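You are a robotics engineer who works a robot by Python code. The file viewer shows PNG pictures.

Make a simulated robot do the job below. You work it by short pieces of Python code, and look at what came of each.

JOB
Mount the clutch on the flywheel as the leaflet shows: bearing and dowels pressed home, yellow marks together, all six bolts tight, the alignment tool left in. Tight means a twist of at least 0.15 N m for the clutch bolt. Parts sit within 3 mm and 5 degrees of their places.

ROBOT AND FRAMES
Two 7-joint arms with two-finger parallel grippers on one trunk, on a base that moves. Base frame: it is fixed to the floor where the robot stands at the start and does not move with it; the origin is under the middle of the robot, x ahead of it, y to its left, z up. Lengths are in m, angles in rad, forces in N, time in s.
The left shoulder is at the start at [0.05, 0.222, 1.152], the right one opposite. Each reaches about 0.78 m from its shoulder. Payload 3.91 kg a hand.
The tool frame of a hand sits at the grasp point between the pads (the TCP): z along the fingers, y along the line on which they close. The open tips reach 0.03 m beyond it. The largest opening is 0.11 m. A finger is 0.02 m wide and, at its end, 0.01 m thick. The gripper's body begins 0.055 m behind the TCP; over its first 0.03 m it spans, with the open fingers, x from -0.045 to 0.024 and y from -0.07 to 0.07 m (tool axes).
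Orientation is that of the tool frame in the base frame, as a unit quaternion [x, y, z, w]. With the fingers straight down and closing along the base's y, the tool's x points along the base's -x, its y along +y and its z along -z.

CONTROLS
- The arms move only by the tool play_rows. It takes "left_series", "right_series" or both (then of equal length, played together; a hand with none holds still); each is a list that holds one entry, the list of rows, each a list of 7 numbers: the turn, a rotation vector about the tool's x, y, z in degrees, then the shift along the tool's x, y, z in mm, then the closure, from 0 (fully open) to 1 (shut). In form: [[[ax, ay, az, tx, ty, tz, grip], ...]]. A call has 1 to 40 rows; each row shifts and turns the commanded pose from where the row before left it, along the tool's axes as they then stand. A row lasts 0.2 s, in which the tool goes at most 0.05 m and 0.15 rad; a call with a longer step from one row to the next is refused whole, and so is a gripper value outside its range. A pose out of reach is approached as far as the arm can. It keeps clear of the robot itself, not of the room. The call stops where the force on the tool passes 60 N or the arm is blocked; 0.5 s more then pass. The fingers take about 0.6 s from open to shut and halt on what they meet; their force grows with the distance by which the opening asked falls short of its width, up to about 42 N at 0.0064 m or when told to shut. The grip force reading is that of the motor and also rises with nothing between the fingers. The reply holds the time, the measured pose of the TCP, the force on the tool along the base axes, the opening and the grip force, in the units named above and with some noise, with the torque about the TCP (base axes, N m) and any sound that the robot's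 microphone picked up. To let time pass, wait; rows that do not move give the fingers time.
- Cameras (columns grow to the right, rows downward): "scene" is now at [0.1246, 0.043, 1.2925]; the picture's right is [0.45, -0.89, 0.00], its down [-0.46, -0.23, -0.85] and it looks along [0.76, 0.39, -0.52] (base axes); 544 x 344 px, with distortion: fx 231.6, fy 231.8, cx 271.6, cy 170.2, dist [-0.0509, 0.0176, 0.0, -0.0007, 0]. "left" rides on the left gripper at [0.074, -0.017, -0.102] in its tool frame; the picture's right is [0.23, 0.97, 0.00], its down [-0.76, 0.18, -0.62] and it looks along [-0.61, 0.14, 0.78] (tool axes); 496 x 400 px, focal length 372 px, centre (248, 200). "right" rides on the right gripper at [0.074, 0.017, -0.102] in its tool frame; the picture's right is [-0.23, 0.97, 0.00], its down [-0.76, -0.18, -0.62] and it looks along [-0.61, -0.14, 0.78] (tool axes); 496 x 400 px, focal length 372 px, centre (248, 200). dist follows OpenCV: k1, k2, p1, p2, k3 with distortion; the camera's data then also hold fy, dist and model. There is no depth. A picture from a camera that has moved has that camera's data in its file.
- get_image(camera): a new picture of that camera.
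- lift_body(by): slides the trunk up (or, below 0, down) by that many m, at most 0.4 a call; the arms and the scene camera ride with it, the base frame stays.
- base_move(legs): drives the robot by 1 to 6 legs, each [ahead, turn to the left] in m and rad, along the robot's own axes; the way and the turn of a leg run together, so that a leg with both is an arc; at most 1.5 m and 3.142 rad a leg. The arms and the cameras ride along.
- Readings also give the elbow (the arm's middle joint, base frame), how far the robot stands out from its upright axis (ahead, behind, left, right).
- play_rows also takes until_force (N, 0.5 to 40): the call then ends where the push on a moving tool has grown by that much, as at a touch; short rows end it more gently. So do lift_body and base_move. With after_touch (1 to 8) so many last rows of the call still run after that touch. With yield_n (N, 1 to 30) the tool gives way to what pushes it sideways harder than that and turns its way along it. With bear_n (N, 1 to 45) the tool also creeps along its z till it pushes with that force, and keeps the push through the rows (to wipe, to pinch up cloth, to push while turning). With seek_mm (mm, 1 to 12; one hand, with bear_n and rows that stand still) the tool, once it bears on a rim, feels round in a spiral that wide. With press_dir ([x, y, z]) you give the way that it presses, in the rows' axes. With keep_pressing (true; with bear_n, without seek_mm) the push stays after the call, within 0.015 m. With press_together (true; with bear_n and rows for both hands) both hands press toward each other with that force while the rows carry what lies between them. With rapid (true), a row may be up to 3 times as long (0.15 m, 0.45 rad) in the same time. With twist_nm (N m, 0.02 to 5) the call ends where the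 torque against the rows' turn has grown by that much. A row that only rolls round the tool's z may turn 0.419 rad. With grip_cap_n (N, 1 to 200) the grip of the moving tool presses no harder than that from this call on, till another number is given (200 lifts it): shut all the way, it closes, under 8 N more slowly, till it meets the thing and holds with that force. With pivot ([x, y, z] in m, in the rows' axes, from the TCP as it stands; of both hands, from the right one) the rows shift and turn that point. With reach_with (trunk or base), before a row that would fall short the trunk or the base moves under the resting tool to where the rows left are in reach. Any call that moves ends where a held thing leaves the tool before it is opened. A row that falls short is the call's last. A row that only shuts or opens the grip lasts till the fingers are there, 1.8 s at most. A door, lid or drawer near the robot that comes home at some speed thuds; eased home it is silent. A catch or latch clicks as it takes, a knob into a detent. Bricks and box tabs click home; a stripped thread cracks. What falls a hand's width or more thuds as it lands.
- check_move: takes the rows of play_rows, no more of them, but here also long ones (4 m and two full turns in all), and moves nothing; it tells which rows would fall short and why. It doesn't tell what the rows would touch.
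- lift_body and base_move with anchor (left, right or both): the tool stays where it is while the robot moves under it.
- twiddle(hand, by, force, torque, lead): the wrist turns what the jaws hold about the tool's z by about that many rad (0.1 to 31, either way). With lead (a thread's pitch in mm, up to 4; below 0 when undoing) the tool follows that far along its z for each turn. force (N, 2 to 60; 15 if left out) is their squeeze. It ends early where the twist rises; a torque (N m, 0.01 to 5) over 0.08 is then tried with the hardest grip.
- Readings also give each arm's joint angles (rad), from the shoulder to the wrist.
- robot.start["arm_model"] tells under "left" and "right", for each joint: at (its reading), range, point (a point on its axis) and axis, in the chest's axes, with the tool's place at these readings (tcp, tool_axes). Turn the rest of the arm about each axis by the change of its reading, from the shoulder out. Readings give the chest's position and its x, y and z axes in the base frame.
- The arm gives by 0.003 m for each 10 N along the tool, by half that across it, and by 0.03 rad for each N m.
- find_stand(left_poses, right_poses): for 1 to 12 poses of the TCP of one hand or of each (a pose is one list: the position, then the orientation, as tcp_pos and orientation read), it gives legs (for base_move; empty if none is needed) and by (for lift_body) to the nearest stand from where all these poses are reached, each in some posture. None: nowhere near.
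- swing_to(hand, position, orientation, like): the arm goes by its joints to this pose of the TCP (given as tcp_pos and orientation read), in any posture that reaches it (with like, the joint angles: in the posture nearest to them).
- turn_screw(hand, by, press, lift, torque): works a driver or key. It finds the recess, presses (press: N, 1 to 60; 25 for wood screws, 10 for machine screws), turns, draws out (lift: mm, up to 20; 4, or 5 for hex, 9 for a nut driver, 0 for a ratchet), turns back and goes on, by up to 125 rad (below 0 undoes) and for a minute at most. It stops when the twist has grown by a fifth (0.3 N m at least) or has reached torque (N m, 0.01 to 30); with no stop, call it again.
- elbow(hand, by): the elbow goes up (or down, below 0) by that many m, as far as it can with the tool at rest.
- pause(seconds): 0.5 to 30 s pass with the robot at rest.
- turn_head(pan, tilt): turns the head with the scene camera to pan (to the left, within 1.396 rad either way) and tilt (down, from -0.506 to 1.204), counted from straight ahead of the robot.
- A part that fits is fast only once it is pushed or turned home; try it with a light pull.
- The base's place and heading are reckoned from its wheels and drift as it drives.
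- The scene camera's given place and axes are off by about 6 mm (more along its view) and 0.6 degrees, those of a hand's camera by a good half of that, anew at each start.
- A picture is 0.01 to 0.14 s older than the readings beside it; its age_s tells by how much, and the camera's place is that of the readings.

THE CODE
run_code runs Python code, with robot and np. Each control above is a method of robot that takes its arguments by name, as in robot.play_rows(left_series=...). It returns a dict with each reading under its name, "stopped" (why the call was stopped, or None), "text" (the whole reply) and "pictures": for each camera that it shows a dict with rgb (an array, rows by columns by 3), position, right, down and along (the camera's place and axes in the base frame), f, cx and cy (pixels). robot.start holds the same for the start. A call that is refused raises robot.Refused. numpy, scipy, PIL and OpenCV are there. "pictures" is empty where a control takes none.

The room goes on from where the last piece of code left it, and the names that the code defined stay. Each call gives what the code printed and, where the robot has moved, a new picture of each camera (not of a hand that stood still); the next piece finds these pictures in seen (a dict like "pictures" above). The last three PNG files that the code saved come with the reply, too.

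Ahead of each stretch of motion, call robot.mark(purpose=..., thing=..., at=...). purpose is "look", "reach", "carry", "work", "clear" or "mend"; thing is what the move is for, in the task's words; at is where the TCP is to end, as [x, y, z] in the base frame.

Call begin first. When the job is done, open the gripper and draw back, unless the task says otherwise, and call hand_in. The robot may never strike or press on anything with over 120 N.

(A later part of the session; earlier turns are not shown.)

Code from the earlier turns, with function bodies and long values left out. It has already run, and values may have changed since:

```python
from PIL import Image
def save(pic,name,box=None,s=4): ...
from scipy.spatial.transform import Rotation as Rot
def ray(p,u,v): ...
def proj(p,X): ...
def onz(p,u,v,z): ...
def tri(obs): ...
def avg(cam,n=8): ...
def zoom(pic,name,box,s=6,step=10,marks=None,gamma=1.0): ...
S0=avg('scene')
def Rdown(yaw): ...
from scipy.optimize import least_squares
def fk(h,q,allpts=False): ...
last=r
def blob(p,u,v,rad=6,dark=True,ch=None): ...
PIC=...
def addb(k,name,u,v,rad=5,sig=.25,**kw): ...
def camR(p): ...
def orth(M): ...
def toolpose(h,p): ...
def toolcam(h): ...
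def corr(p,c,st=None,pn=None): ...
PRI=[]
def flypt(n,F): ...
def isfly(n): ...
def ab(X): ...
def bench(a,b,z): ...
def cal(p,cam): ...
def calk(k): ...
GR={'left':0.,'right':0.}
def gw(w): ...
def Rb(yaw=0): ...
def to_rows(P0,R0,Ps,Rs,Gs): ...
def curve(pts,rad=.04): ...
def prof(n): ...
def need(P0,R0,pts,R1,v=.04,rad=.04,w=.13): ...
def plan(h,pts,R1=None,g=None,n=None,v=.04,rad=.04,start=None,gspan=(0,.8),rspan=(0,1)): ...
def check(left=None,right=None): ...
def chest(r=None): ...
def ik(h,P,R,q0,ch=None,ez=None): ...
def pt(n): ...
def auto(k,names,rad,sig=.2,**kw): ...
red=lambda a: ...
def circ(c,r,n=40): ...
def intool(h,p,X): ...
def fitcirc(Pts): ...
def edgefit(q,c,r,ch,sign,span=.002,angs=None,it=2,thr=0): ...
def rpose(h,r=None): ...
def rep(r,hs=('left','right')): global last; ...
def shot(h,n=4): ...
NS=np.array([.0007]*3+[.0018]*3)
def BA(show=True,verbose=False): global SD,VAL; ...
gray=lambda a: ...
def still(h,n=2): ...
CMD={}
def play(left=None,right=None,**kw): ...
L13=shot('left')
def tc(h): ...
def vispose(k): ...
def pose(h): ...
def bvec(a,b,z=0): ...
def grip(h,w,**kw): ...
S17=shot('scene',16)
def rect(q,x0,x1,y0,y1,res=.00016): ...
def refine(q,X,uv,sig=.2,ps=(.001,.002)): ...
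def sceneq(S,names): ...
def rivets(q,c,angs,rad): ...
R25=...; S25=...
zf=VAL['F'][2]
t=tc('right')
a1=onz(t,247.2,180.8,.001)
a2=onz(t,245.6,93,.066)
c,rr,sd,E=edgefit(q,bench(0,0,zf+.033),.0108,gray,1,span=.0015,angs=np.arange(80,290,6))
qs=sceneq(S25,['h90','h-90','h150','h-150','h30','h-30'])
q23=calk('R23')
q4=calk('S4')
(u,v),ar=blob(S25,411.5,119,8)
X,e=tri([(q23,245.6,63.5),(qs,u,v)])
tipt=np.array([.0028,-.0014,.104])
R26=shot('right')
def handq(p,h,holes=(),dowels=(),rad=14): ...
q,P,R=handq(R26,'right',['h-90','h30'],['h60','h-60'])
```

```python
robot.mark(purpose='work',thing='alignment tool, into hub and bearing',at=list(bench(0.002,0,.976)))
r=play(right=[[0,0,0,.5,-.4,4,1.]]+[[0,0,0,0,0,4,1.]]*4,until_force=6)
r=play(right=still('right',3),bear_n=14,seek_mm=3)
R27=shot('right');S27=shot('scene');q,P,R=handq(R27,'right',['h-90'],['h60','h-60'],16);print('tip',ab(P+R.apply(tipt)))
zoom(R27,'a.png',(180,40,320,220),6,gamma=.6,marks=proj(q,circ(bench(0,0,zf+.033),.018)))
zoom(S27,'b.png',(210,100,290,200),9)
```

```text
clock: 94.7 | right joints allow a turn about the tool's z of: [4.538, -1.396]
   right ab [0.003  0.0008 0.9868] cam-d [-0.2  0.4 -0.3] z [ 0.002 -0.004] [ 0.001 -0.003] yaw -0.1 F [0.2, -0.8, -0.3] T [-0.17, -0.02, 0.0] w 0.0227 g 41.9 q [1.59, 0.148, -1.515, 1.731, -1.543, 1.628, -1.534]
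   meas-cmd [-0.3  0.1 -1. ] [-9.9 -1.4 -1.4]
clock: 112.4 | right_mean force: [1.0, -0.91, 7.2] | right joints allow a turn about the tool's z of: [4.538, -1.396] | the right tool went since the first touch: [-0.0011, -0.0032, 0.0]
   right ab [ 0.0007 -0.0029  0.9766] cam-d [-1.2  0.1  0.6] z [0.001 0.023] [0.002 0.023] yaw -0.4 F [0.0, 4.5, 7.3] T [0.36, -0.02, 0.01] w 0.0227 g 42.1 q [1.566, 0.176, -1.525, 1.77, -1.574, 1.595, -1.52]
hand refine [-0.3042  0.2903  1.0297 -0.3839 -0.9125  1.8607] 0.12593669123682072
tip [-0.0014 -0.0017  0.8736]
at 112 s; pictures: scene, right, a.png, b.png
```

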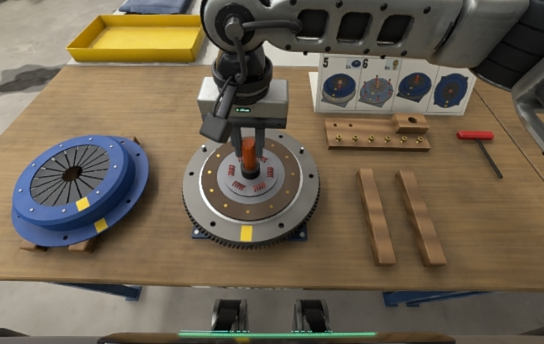

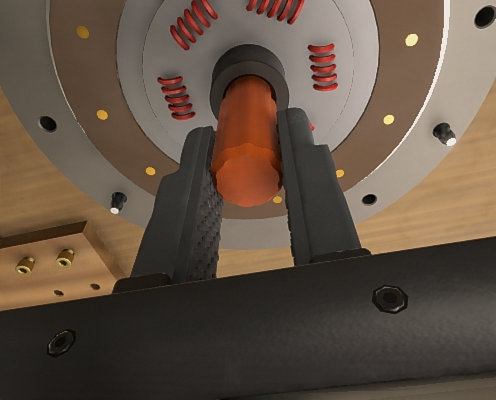

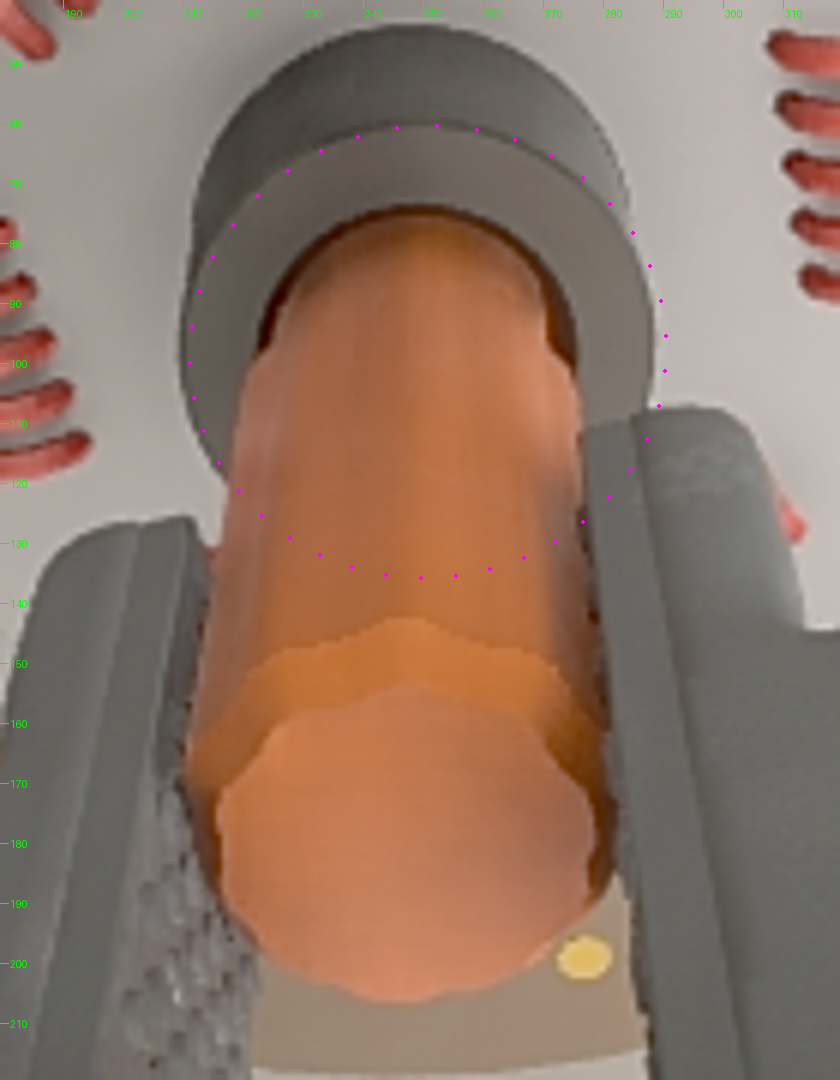

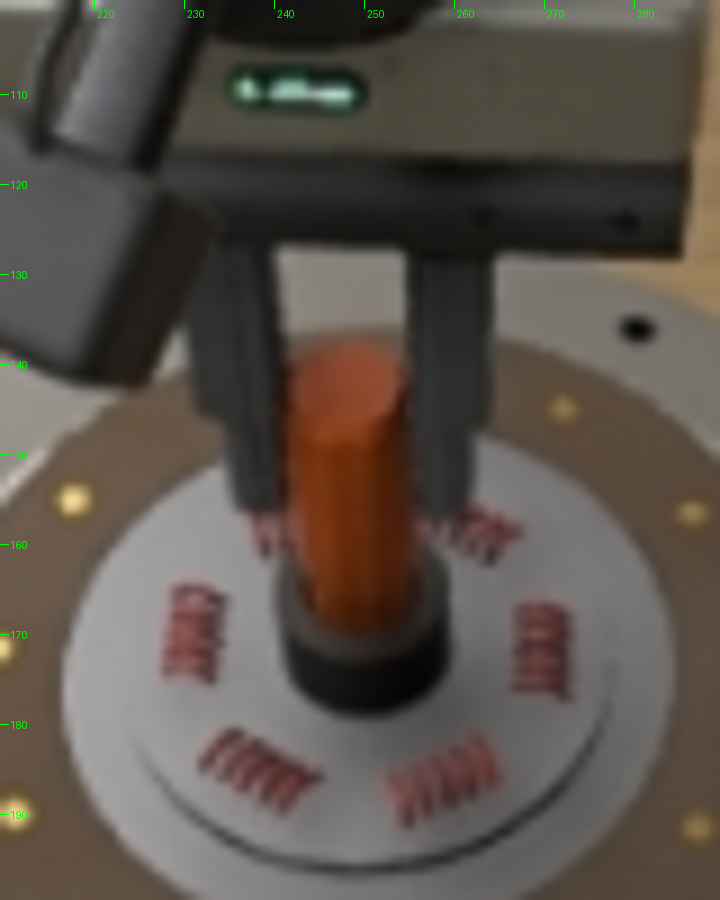

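```python
im=rect(calk('R23'),.2,.33,.0,.13,.00012);Image.fromarray(np.clip(im*1.3,0,255).astype(np.uint8)).save('a.png')
im=rect(cal(S17,'scene'),.33,.42,.17,.28,.00012);Image.fromarray(np.clip(im*1.4,0,255).astype(np.uint8)).save('b.png')
zoom(S25,'c.png',(232,135,266,175),25,5,gamma=.5)
```

```text
at 112 s; pictures: a.png, b.png, c.png
```

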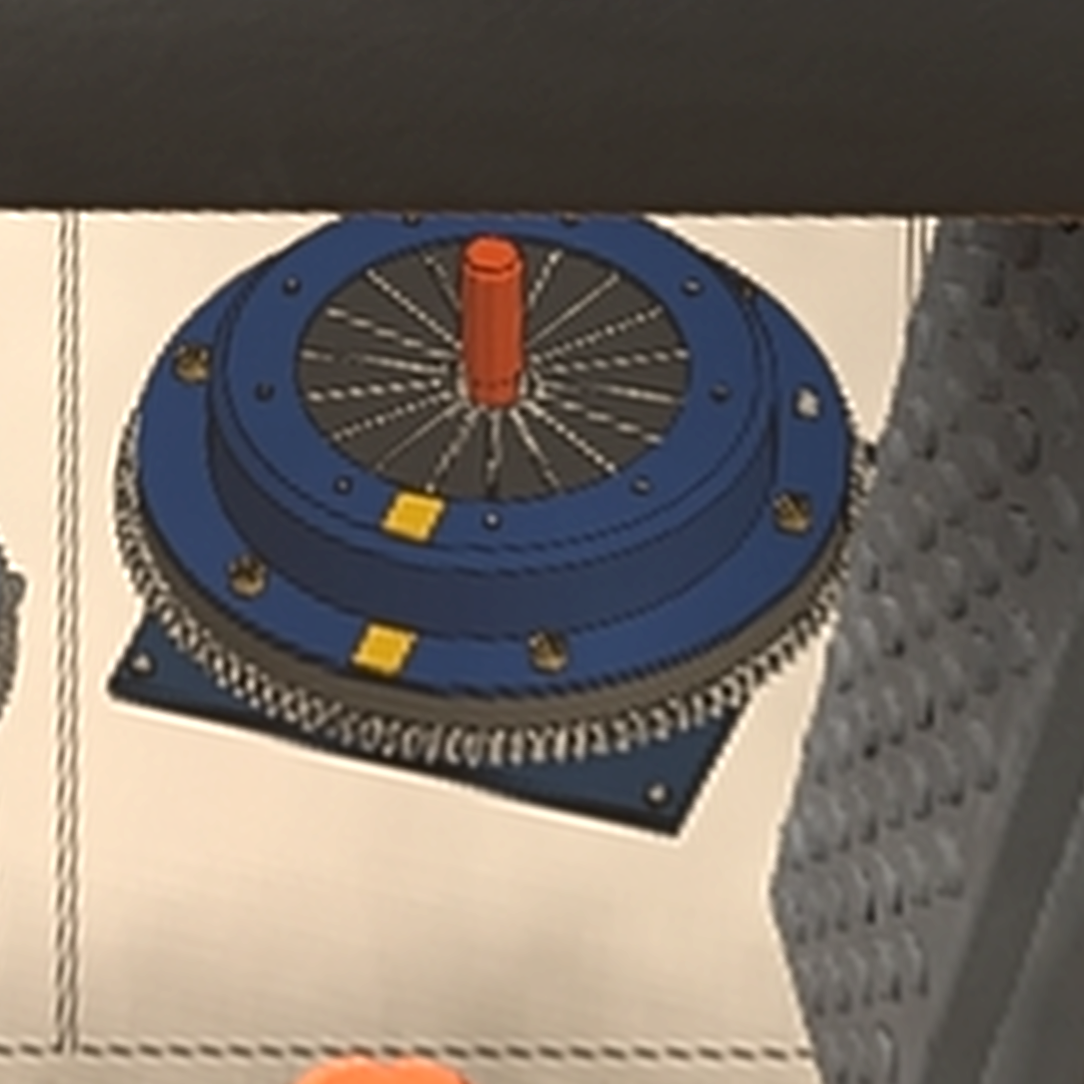

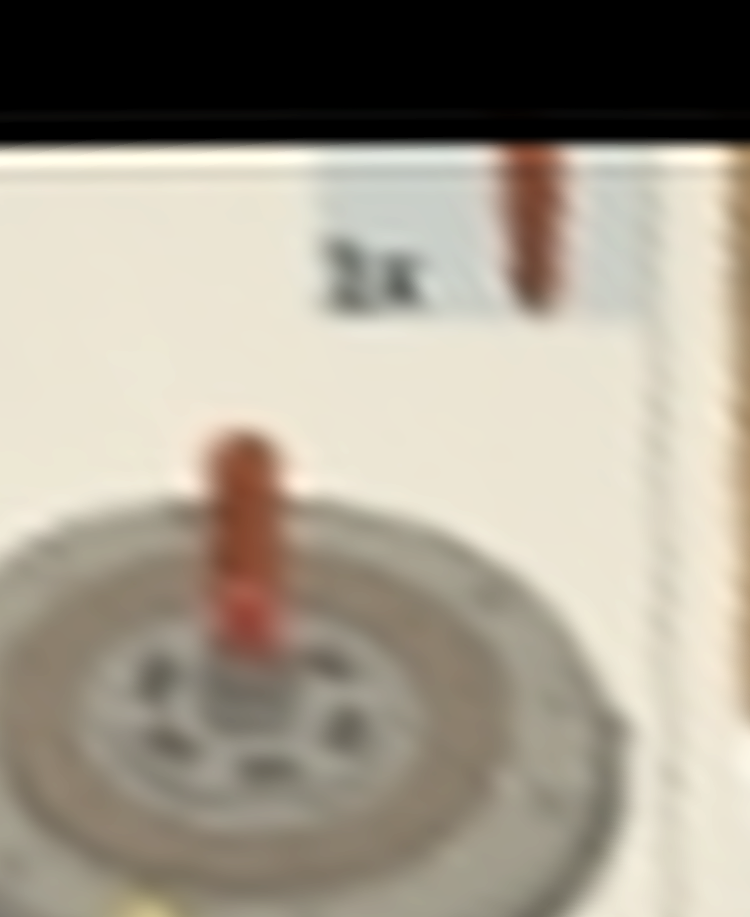

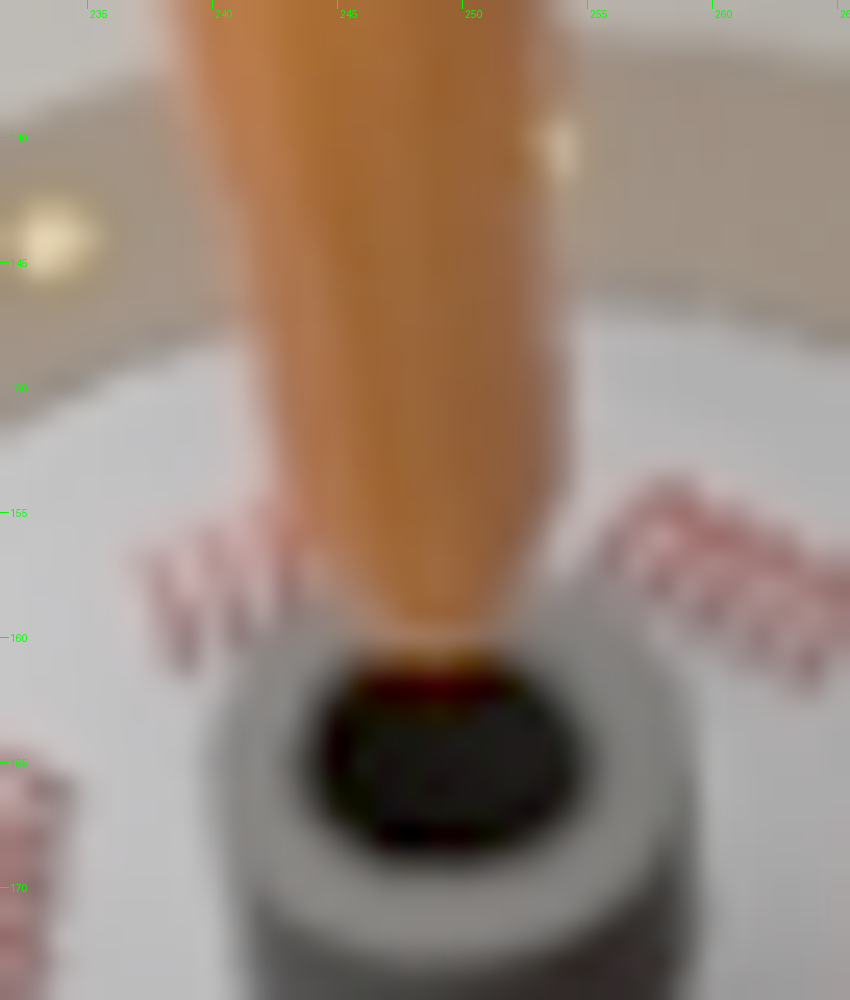

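```python
for z in (.049,.051,.053,.056): print(z,proj(t,circ([.0024,-.0008,z],.012))[:,1].min())
PIC['L13']=(L13,'left',2)
zoom(L13,'a.png',(90,0,400,220),5);zoom(S17,'b.png',(0,120,160,260),8,gamma=.8);zoom(R25,'c.png',(205,45,290,125),12)
```

```text
0.049 85.97162957329479
0.051 84.07618665651802
0.053 82.21967557757507
0.056 79.5053221151739
at 112 s; pictures: a.png, b.png, c.png
```

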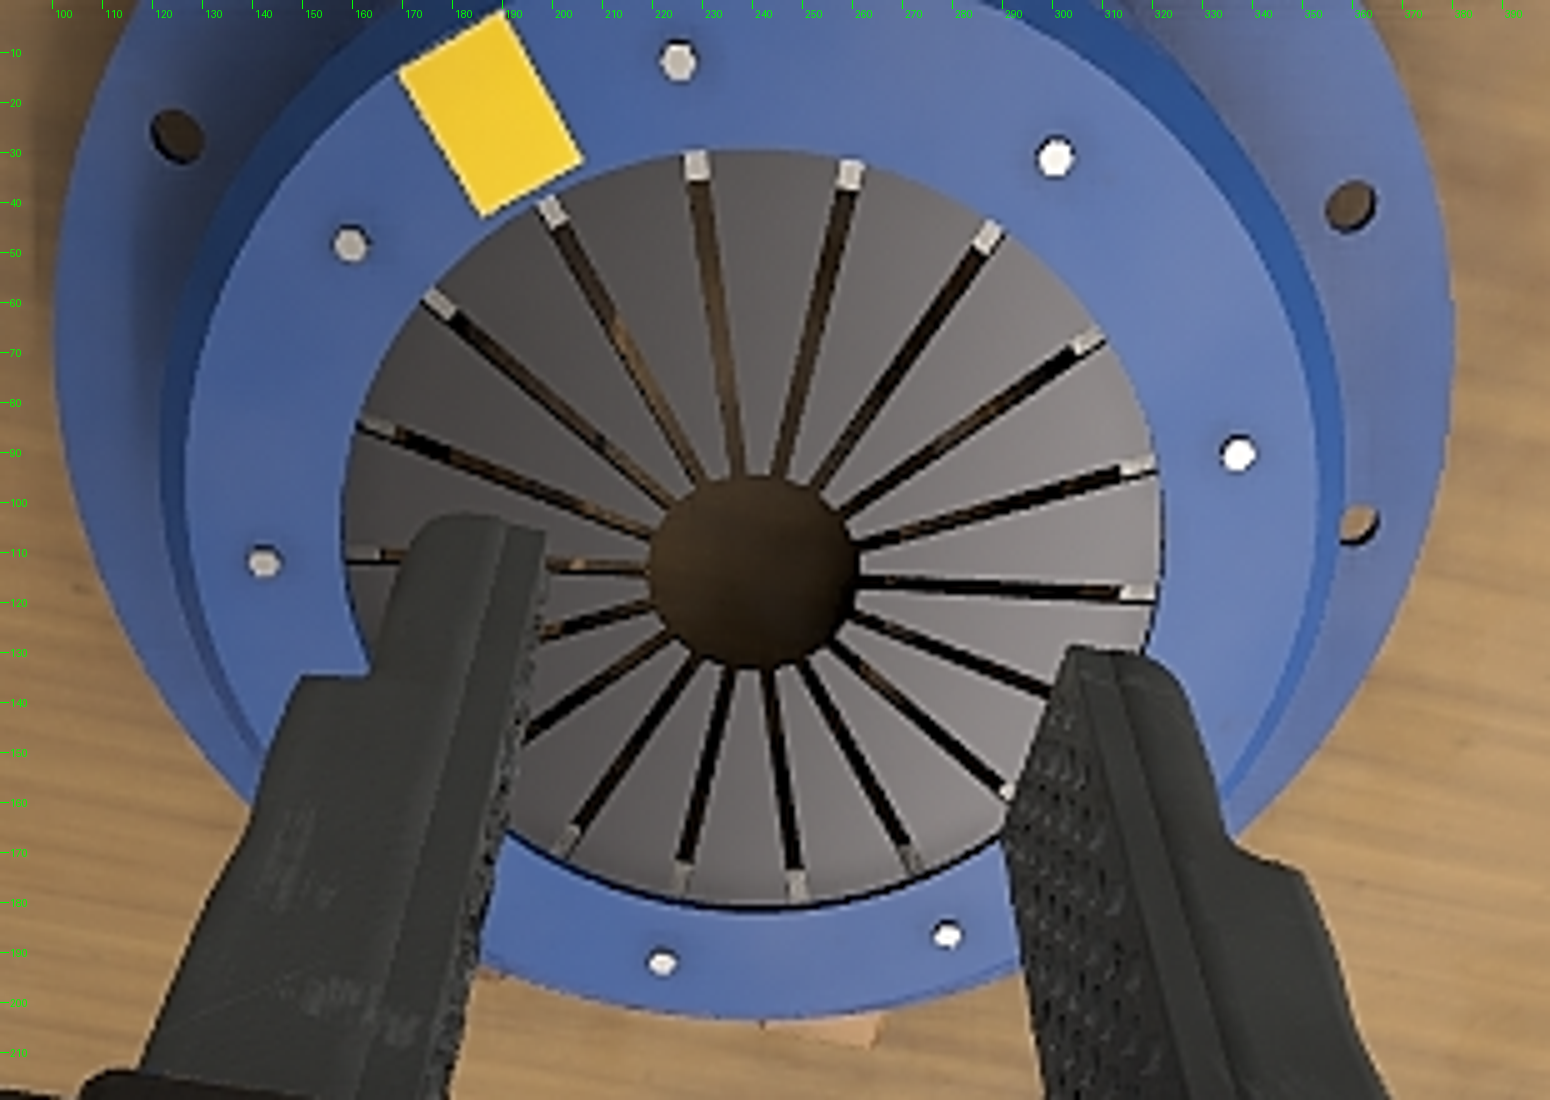

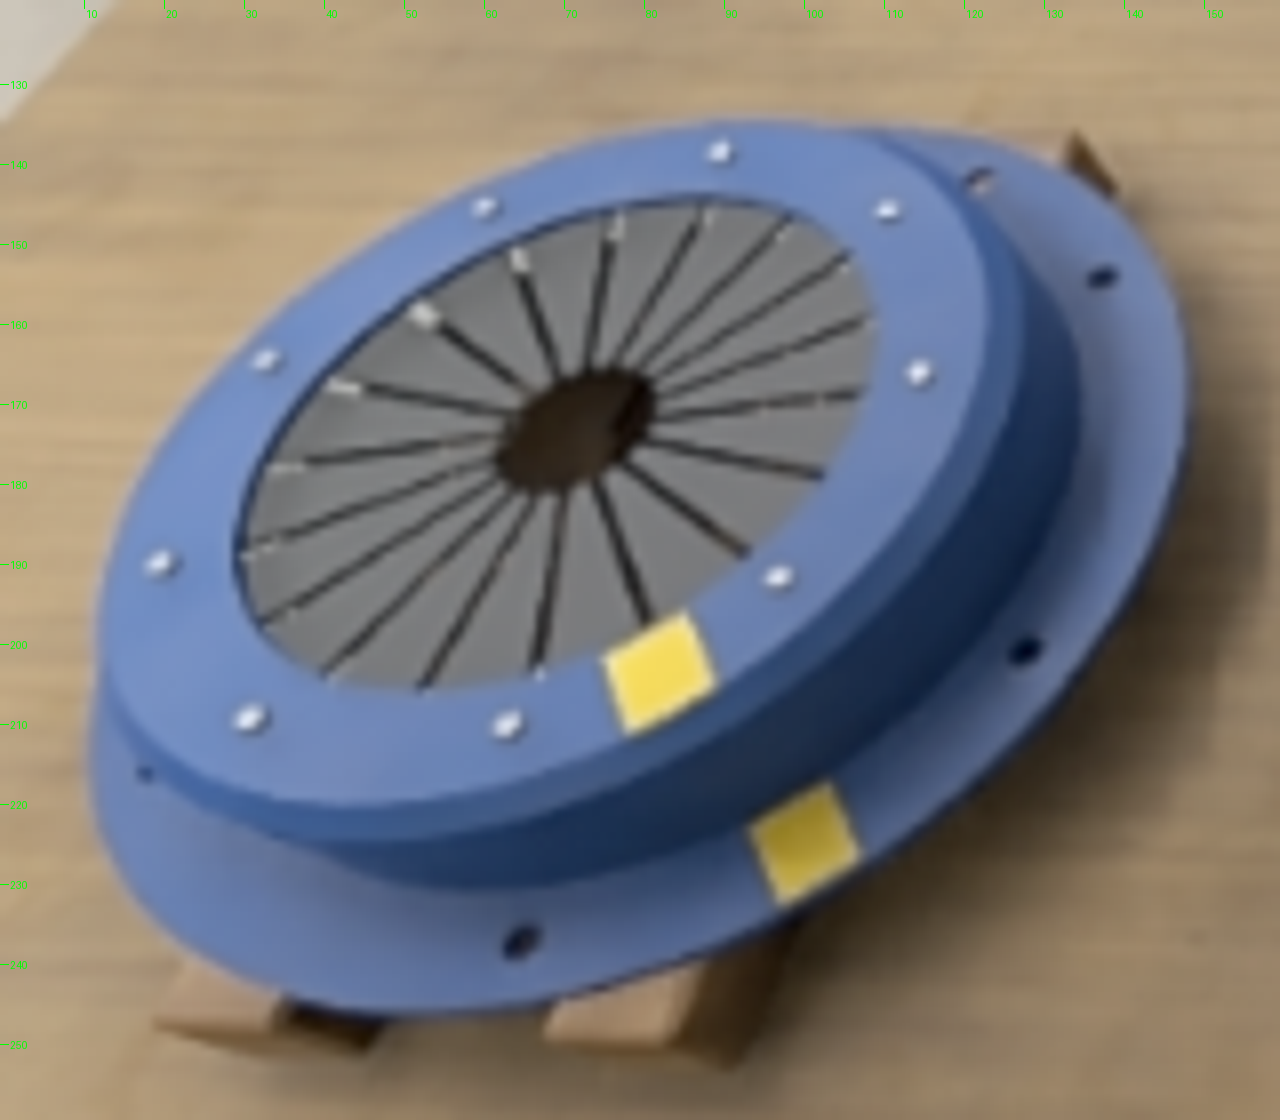

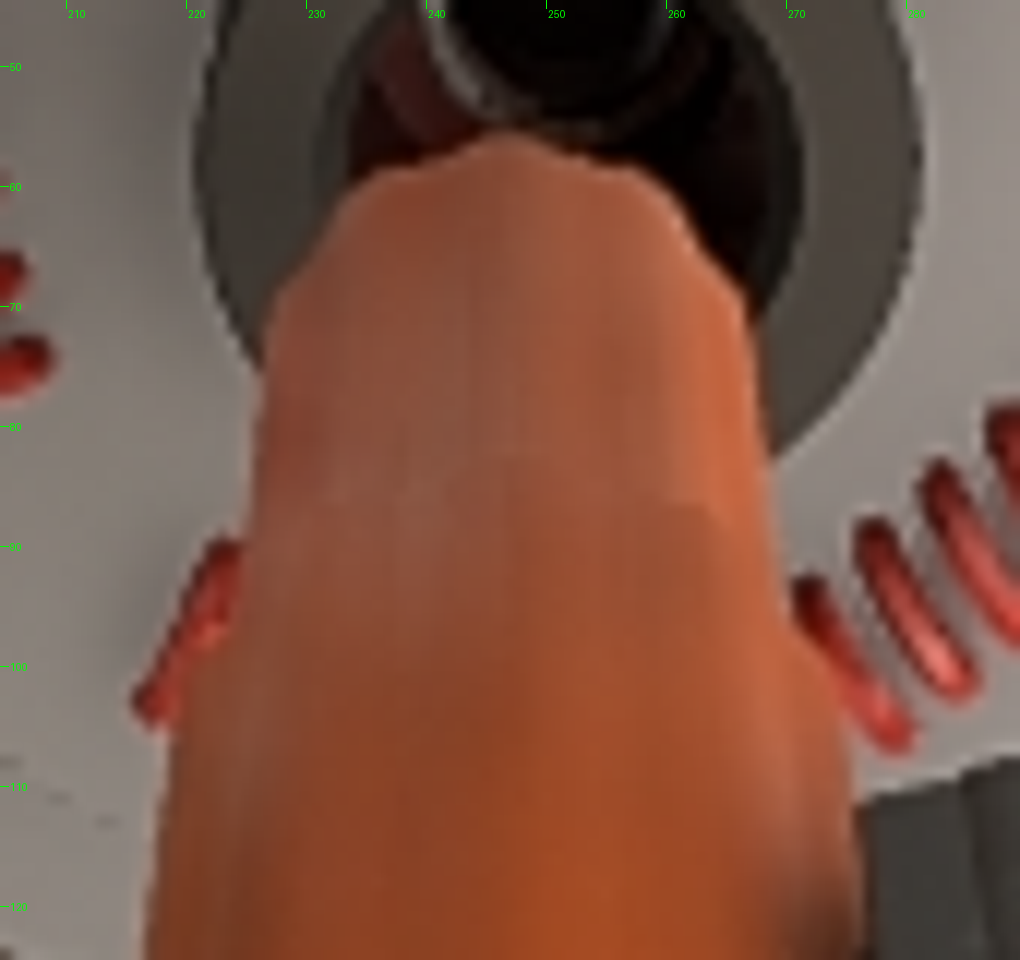

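```python
def rot2(a): return np.array([np.cos(a),np.sin(a)])
CO=[]
q17=sceneq(S17,['h90','h-90','h150','h-150','h30','h-30']);q13=cal(L13,'left')
for a,uv in [(-160,(96.7,191.5)),(-120,(114.3,166)),(-80,(110.3,145.6)),(-40,(89.4,138.3)),(0,(60,145.2)),(40,(32.5,164.3)),(80,(19.3,189.7)),(120,(30.6,209.2)),(160,(62.8,209.9))]: CO.append((0,'r',a,blob(S17,*uv,4,dark=False,ch=lambda a:a[...,0])[0]))
for a,uv in [(-150,(127.3,200.7)),(-90,(137.1,154)),(150,(64.5,237))]: CO.append((0,'h',a,blob(S17,*uv,4)[0]))
for a,uv in [(-160,(159.7,48.3)),(-120,(142.3,112)),(160,(225.3,11.7)),(120,(300.7,31)),(80,(337,90.2)),(0,(279,186.4)),(-40,(222,192))]: CO.append((1,'r',a,blob(L13,*uv,7,dark=False,ch=lambda a:a[...,0])[0]))
for a,uv in [(-150,(125,26.8)),(90,(359.7,40.5))]: CO.append((1,'h',a,blob(L13,*uv,9,ch=lambda a:a[...,2])[0]))
def f(x):
    qq=[corr(q17,np.zeros(7),None,x[6:12]*NS*1.5),corr(q13,np.zeros(7),None,x[12:18]*NS)];out=[]
    for i,k,a,uv in CO:
        rr,z=(x[3],x[4]) if k=='r' else (.1166,x[5]);out.append((proj(qq[i],bench(*(x[:2]+rr*rot2(x[2]+np.radians(a))),z))-uv)/.2)
    return np.r_[np.concatenate(out),x[6:]]
s=least_squares(f,np.r_[0,.34,.68,.085,.89,.85,np.zeros(12)],x_scale=np.r_[[.001]*6,[1]*12]);CV=s.x[:6];print(s.x,np.degrees(s.x[2]),s.cost)
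q13=corr(q13,np.zeros(7),None,s.x[12:18]*NS);q17c=corr(q17,np.zeros(7),None,s.x[6:12]*NS*1.5)
cc=lambda r,z,n=90:circ(bench(CV[0],CV[1],z),r,n)
M=np.r_[cc(.131,CV[5]),cc(.103,CV[5]),cc(.103,CV[4]-.008),cc(.097,CV[4]-.002),cc(.072,CV[4]-.002),cc(.018,CV[4]-.002,20)]
zoom(L13,'a.png',(90,0,400,220),5,marks=proj(q13,M));zoom(S17,'b.png',(0,120,160,260),8,gamma=.8,marks=proj(q17c,M));zoom(S0,'c.png',(70,145,170,215),12,marks=proj(calk('S0'),M))
```

```text
scene refine [ 0.373   0.2225 -0.3502 -0.1052 -0.1337  0.5251] 0.03490195489433033
[-0.0102  0.3492  0.7001  0.0848  0.8935  0.8535 -0.1295 -0.1672  0.1556 -0.1464 -0.2224  0.5802  0.0863  0.1115 -0.1037 -0.0471 -0.3292 -0.301 ] 40.11489689010309 2.857910870092205
at 112 s; pictures: a.png, b.png, c.png
```

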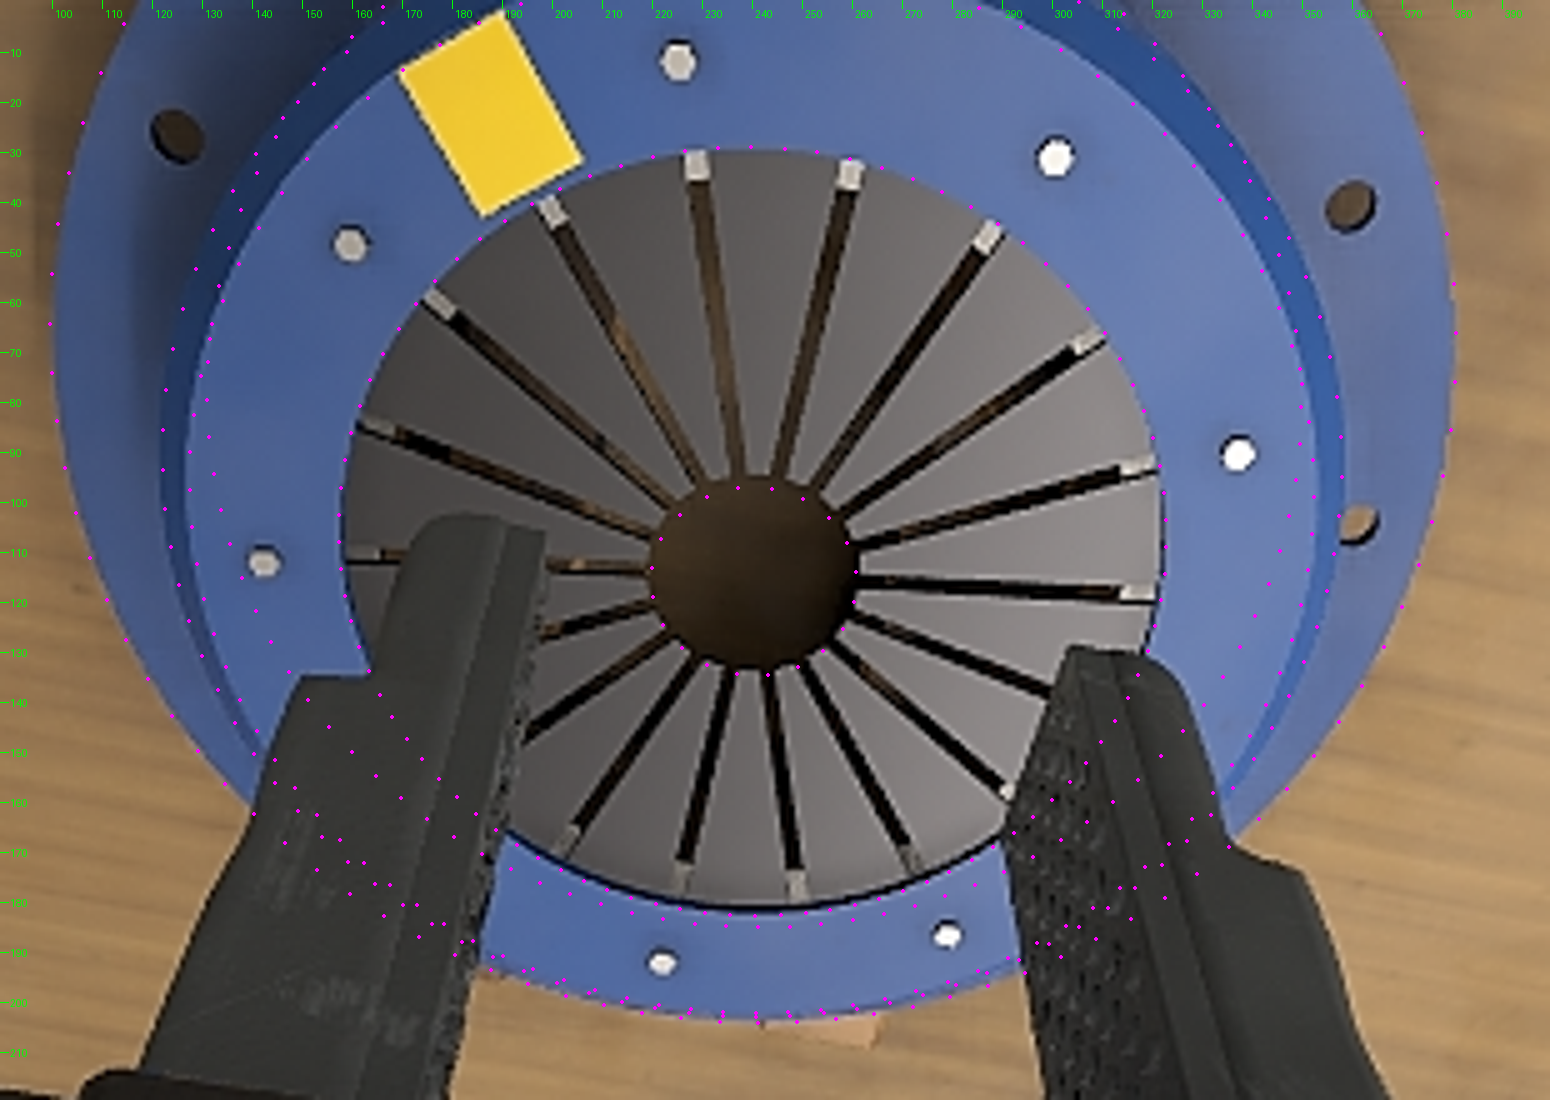

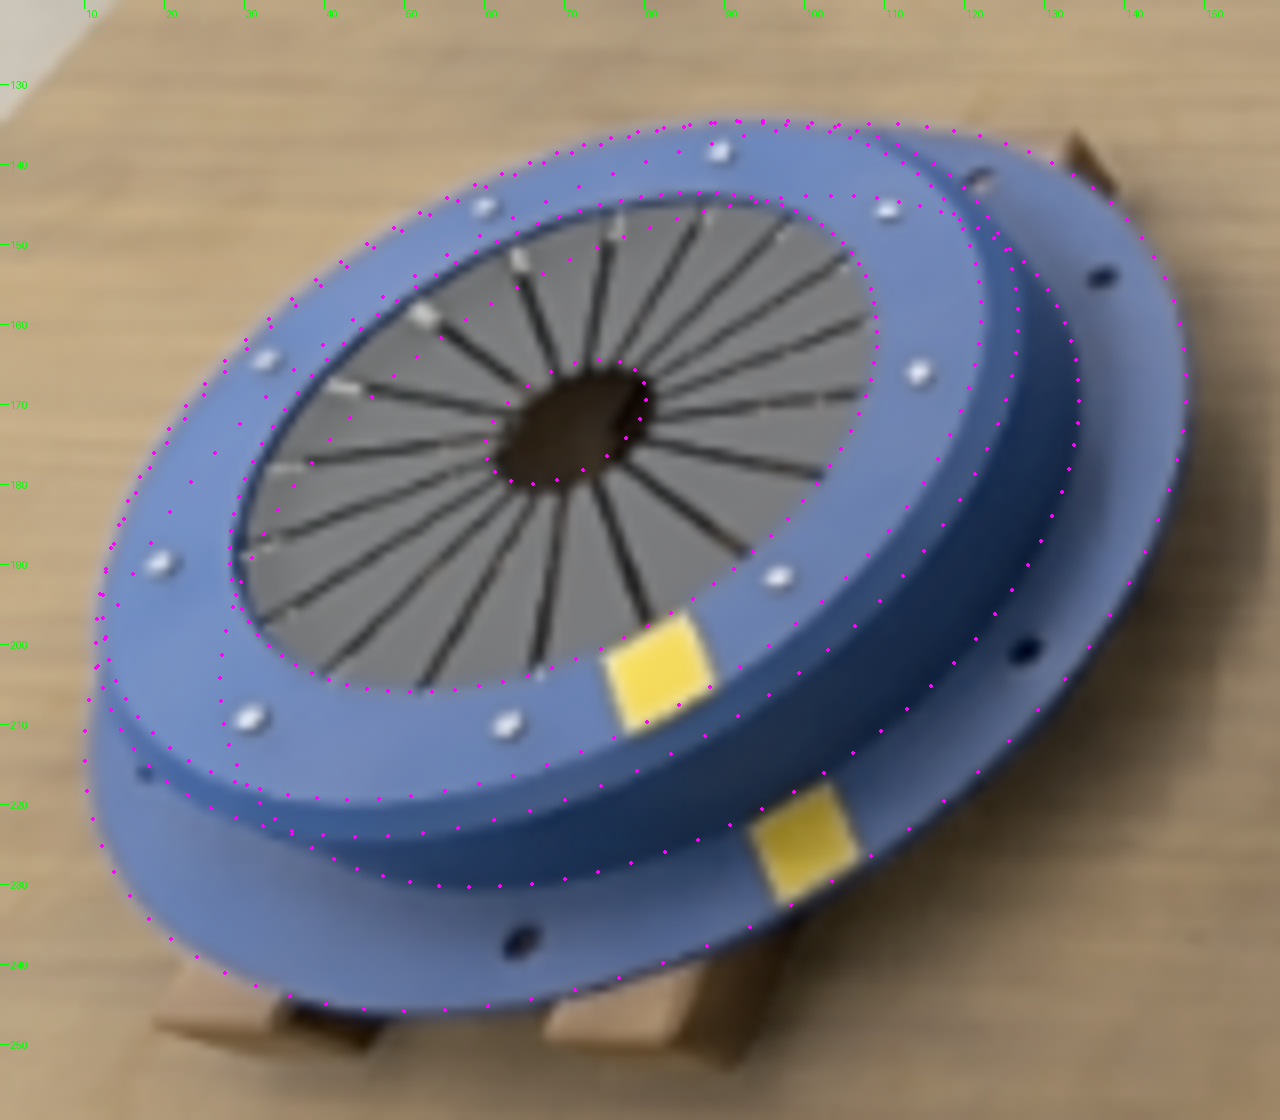

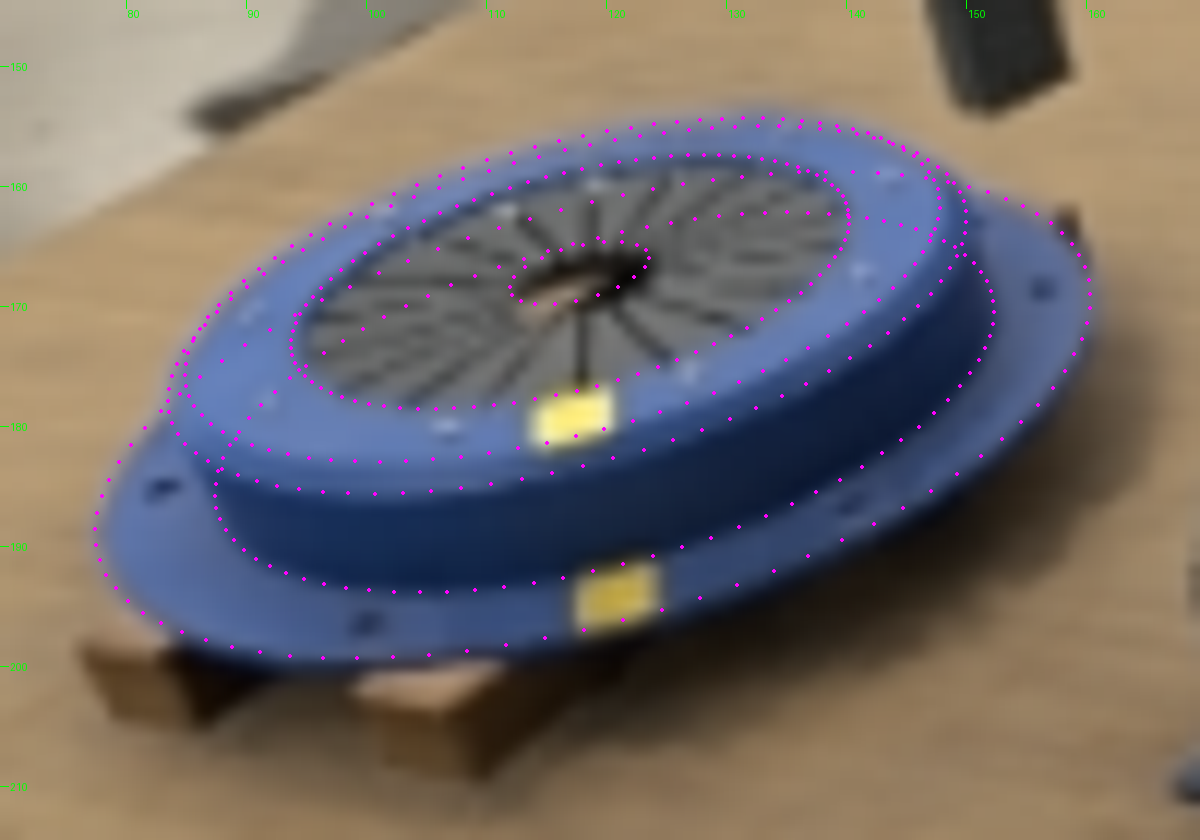

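```python
P,R=pose('right')
robot.mark(purpose='clear',thing='alignment tool',at=list(bench(0,0,1.07)))
r=play(right=[[0,0,0,-1.2,3.2,-1.5,1.],[0,0,0,0,0,0,gw(.05)]]);CMD['right']=pose('right');P,R=pose('right')
r=play(right=plan('right',[np.r_[P[:2],1.07]],Rb(),v=.025));R28=shot('right');S28=shot('scene',8)
def grips(c,yaw,z,d=.0961):
    u=bvec(*rot2(np.radians(yaw+60)));c=bench(c[0],c[1],z);return c+d*u,c-d*u,Rb(yaw-120)
Rc=Rot.from_euler('z',VAL['F'][4]).as_matrix();ch=(bench(-.39,.10,1.152),Rc)
qR0=np.array([1.5,.3,-1.5,1.5,-1.6,1.6,0]);qL0=np.array([1.5,.3,-1.5,1.5,1.6,-1.6,0])
for c,yaw,z in [(CV[:2],40,.889),(CV[:2],40,1.035),((0,0),0,1.035),((0,0),0,.92)]:
    l,r_,R=grips(c,yaw,z)
    print('L',*ik('left',l,R,qL0,ch,ez=-.02)[:2]);print('R',*ik('right',r_,R,qR0,ch,ez=-.02)[:2])
for X in [bench(.135,-.4,.875),bench(.135,-.2,.875)]+[pt(n)+[0,0,.037] for n in ('h30','h90','h150','h-150','h-90','h-30')]:
    print(ab(X),*ik('right',X,Rb(),qR0,ch,ez=-.03)[:2])
```

```text
clock: 113.0 | right joints allow a turn about the tool's z of: [4.538, -1.396]
   right ab [ 0.0012 -0.0021  0.9752] cam-d [-0.1  0.1 -0.2] z [0.001 0.006] [0.001 0.007] yaw 0.6 F [0.0, 0.5, -0.9] T [0.0, 0.02, 0.02] w 0.0496 g 0.0 q [1.566, 0.164, -1.531, 1.754, -1.569, 1.604, -1.541]
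   meas-cmd [-0.6 -2.4 -2.9] [-16.4   0.1  17.5]
clock: 114.9 | right joints allow a turn about the tool's z of: [5.061, -1.396]
   right ab [ 0.0003 -0.0015  1.0691] cam-d [-0.1 -0.5  0.8] z [ 0.002 -0.003] [ 0.002 -0.003] yaw 0.0 F [0.7, 0.7, 1.2] T [-0.01, -0.03, 0.0] w 0.0496 g 0.1 q [1.752, 0.141, -1.414, 1.684, -1.37, 1.731, -1.55]
   meas-cmd [-1.   0.7 -0.9] [-2.6 -2.   0.9]
L [ 1.2965  1.3511 -1.5201  2.027   1.4203 -1.4027 -0.7093] 3.6620719187499366e-08
R [ 1.5113 -0.2786 -1.7647  1.1232 -1.5455  1.3859 -0.3404] 4.742503164510093e-08
L [ 1.2548  1.3089 -0.952   2.027   1.6371 -1.8869 -0.6927] 6.654022080211626e-07
R [ 1.4774 -0.3233 -1.1729  1.1232 -1.8486  1.9114 -0.365 ] 9.861151342430929e-08
L [ 1.4813  0.1262 -1.2104  1.4689  1.4403 -1.907  -0.7901] 2.8002171933389773e-08
R [ 1.4315  0.8862 -1.1326  2.192  -1.4477  1.8897  0.259 ] 4.580404607090682e-08
L [ 1.5048  0.1802 -1.6243  1.49    1.5112 -1.5006 -0.7807] 3.61351641990172e-08
R [ 1.4076  0.9476 -1.5479  2.2156 -1.7128  1.5404  0.2218] 4.954562909280994e-07
[ 0.135 -0.4    0.875] [ 1.4792  0.9997 -1.7445  1.0397 -1.5705  1.2858 -3.002 ] 0.029366111378459965
[ 0.135 -0.2    0.875] [ 1.4429  0.8    -1.6585  1.308  -1.611   1.3744 -2.6258] 3.880292670219991e-08
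[0.101  0.0583 0.9176] [ 1.4694  0.2861 -1.569   1.3713 -1.6608  1.5252 -2.0545] 1.9004526958324008e-07
[0.     0.1167 0.9176] [ 1.4718  0.2206 -1.6049  1.6937 -1.6735  1.5274 -1.6647] 5.0460345350040795e-09
[-0.101   0.0583  0.9176] [ 1.4676  0.4275 -1.6442  2.1944 -1.715   1.5316 -1.3684] 1.5488727536442515e-08
[-0.101  -0.0583  0.9176] [ 1.425   0.9038 -1.6106  2.3936 -1.7453  1.5323 -1.6467] 2.991403581454546e-08
[-0.     -0.1167  0.9176] [ 1.4036  0.9747 -1.526   2.0304 -1.6963  1.5284 -2.0854] 6.9298904616497095e-09
[ 0.101  -0.0583  0.9176] [ 1.4511  0.6128 -1.5427  1.5424 -1.6674  1.5272 -2.2114] 6.926171262061443e-09
at 115 s; pictures: scene, right
```

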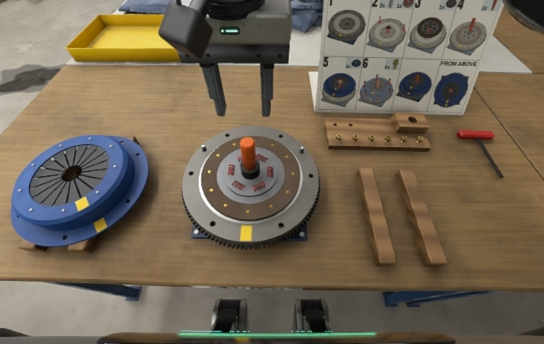

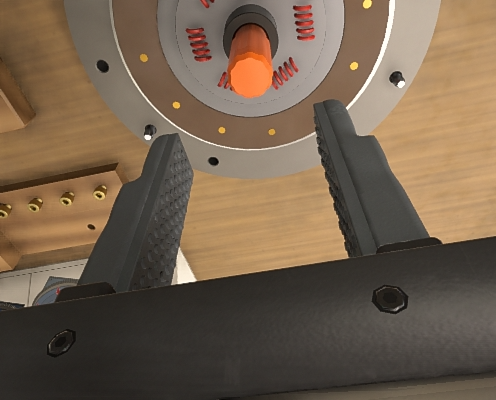

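```python
def sim(x,legs):
    x=np.array(x,float)
    for d,a in legs:
        ch_=d*np.sinc(a/2/np.pi);x[:2]+=ch_*rot2(x[2]+a/2);x[2]+=a
    return x
x0=np.array(last['robot x, y, heading']);offs=np.array(last['chest position'][:2])-x0[:2]
goal=np.r_[bench(-.385,.105,0)[:2],VAL['F'][4]+.02]
mk=lambda p:[[p[0],-p[2]],[0,2*p[2]+goal[2]-x0[2]],[p[1],-p[2]]]
s=least_squares(lambda p:np.r_[(sim(x0,mk(p))-goal)[:2],(p[2]-.7)*.1],[-.22,.2,.7]);legs=[[float(a),float(b)] for a,b in mk(s.x)];print(legs)
robot.mark(purpose='reach',thing='clutch cover',at=list(grips(CV[:2],40,.889)[1]))
r=robot.base_move(legs=legs);rep(r);print(r['robot x, y, heading'],ab(r['chest position']))
for h in GR: CMD[h]=pose(h)
S30=shot('scene',8);R30=shot('right');L30=shot('left');save(S30,'a.png',None,3)
```

```text
[[-0.24103193108587403, -0.7], [0.0, 1.396044335335635], [0.21917881696071248, -0.7]]
clock: 123.1
   left ab [-0.0989  0.4987  1.0804] cam-d [ 0.   0.3 -0.1] z [-0.001 -0.   ] [0.001 0.   ] yaw 0.7 F [-0.6, -0.3, -0.1] T [0.04, -0.03, -0.02] w 0.0421 g 0.1 q [1.555, 1.599, -1.1, 2.166, 1.838, -1.941, 0.602]
   right ab [-0.0162  0.1593  1.0689] cam-d [-0.7  0.6  0.1] z [-0.003 -0.001] [-0.003 -0.001] yaw 0.1 F [-0.4, 0.0, -0.5] T [-0.03, 0.0, -0.01] w 0.0496 g 0.2 q [1.751, 0.14, -1.412, 1.681, -1.368, 1.731, -1.546]
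[0.2025, 0.5028, 0.291] [-0.3762  0.1098  1.1524]
at 123 s; pictures: scene, right, left, a.png
```

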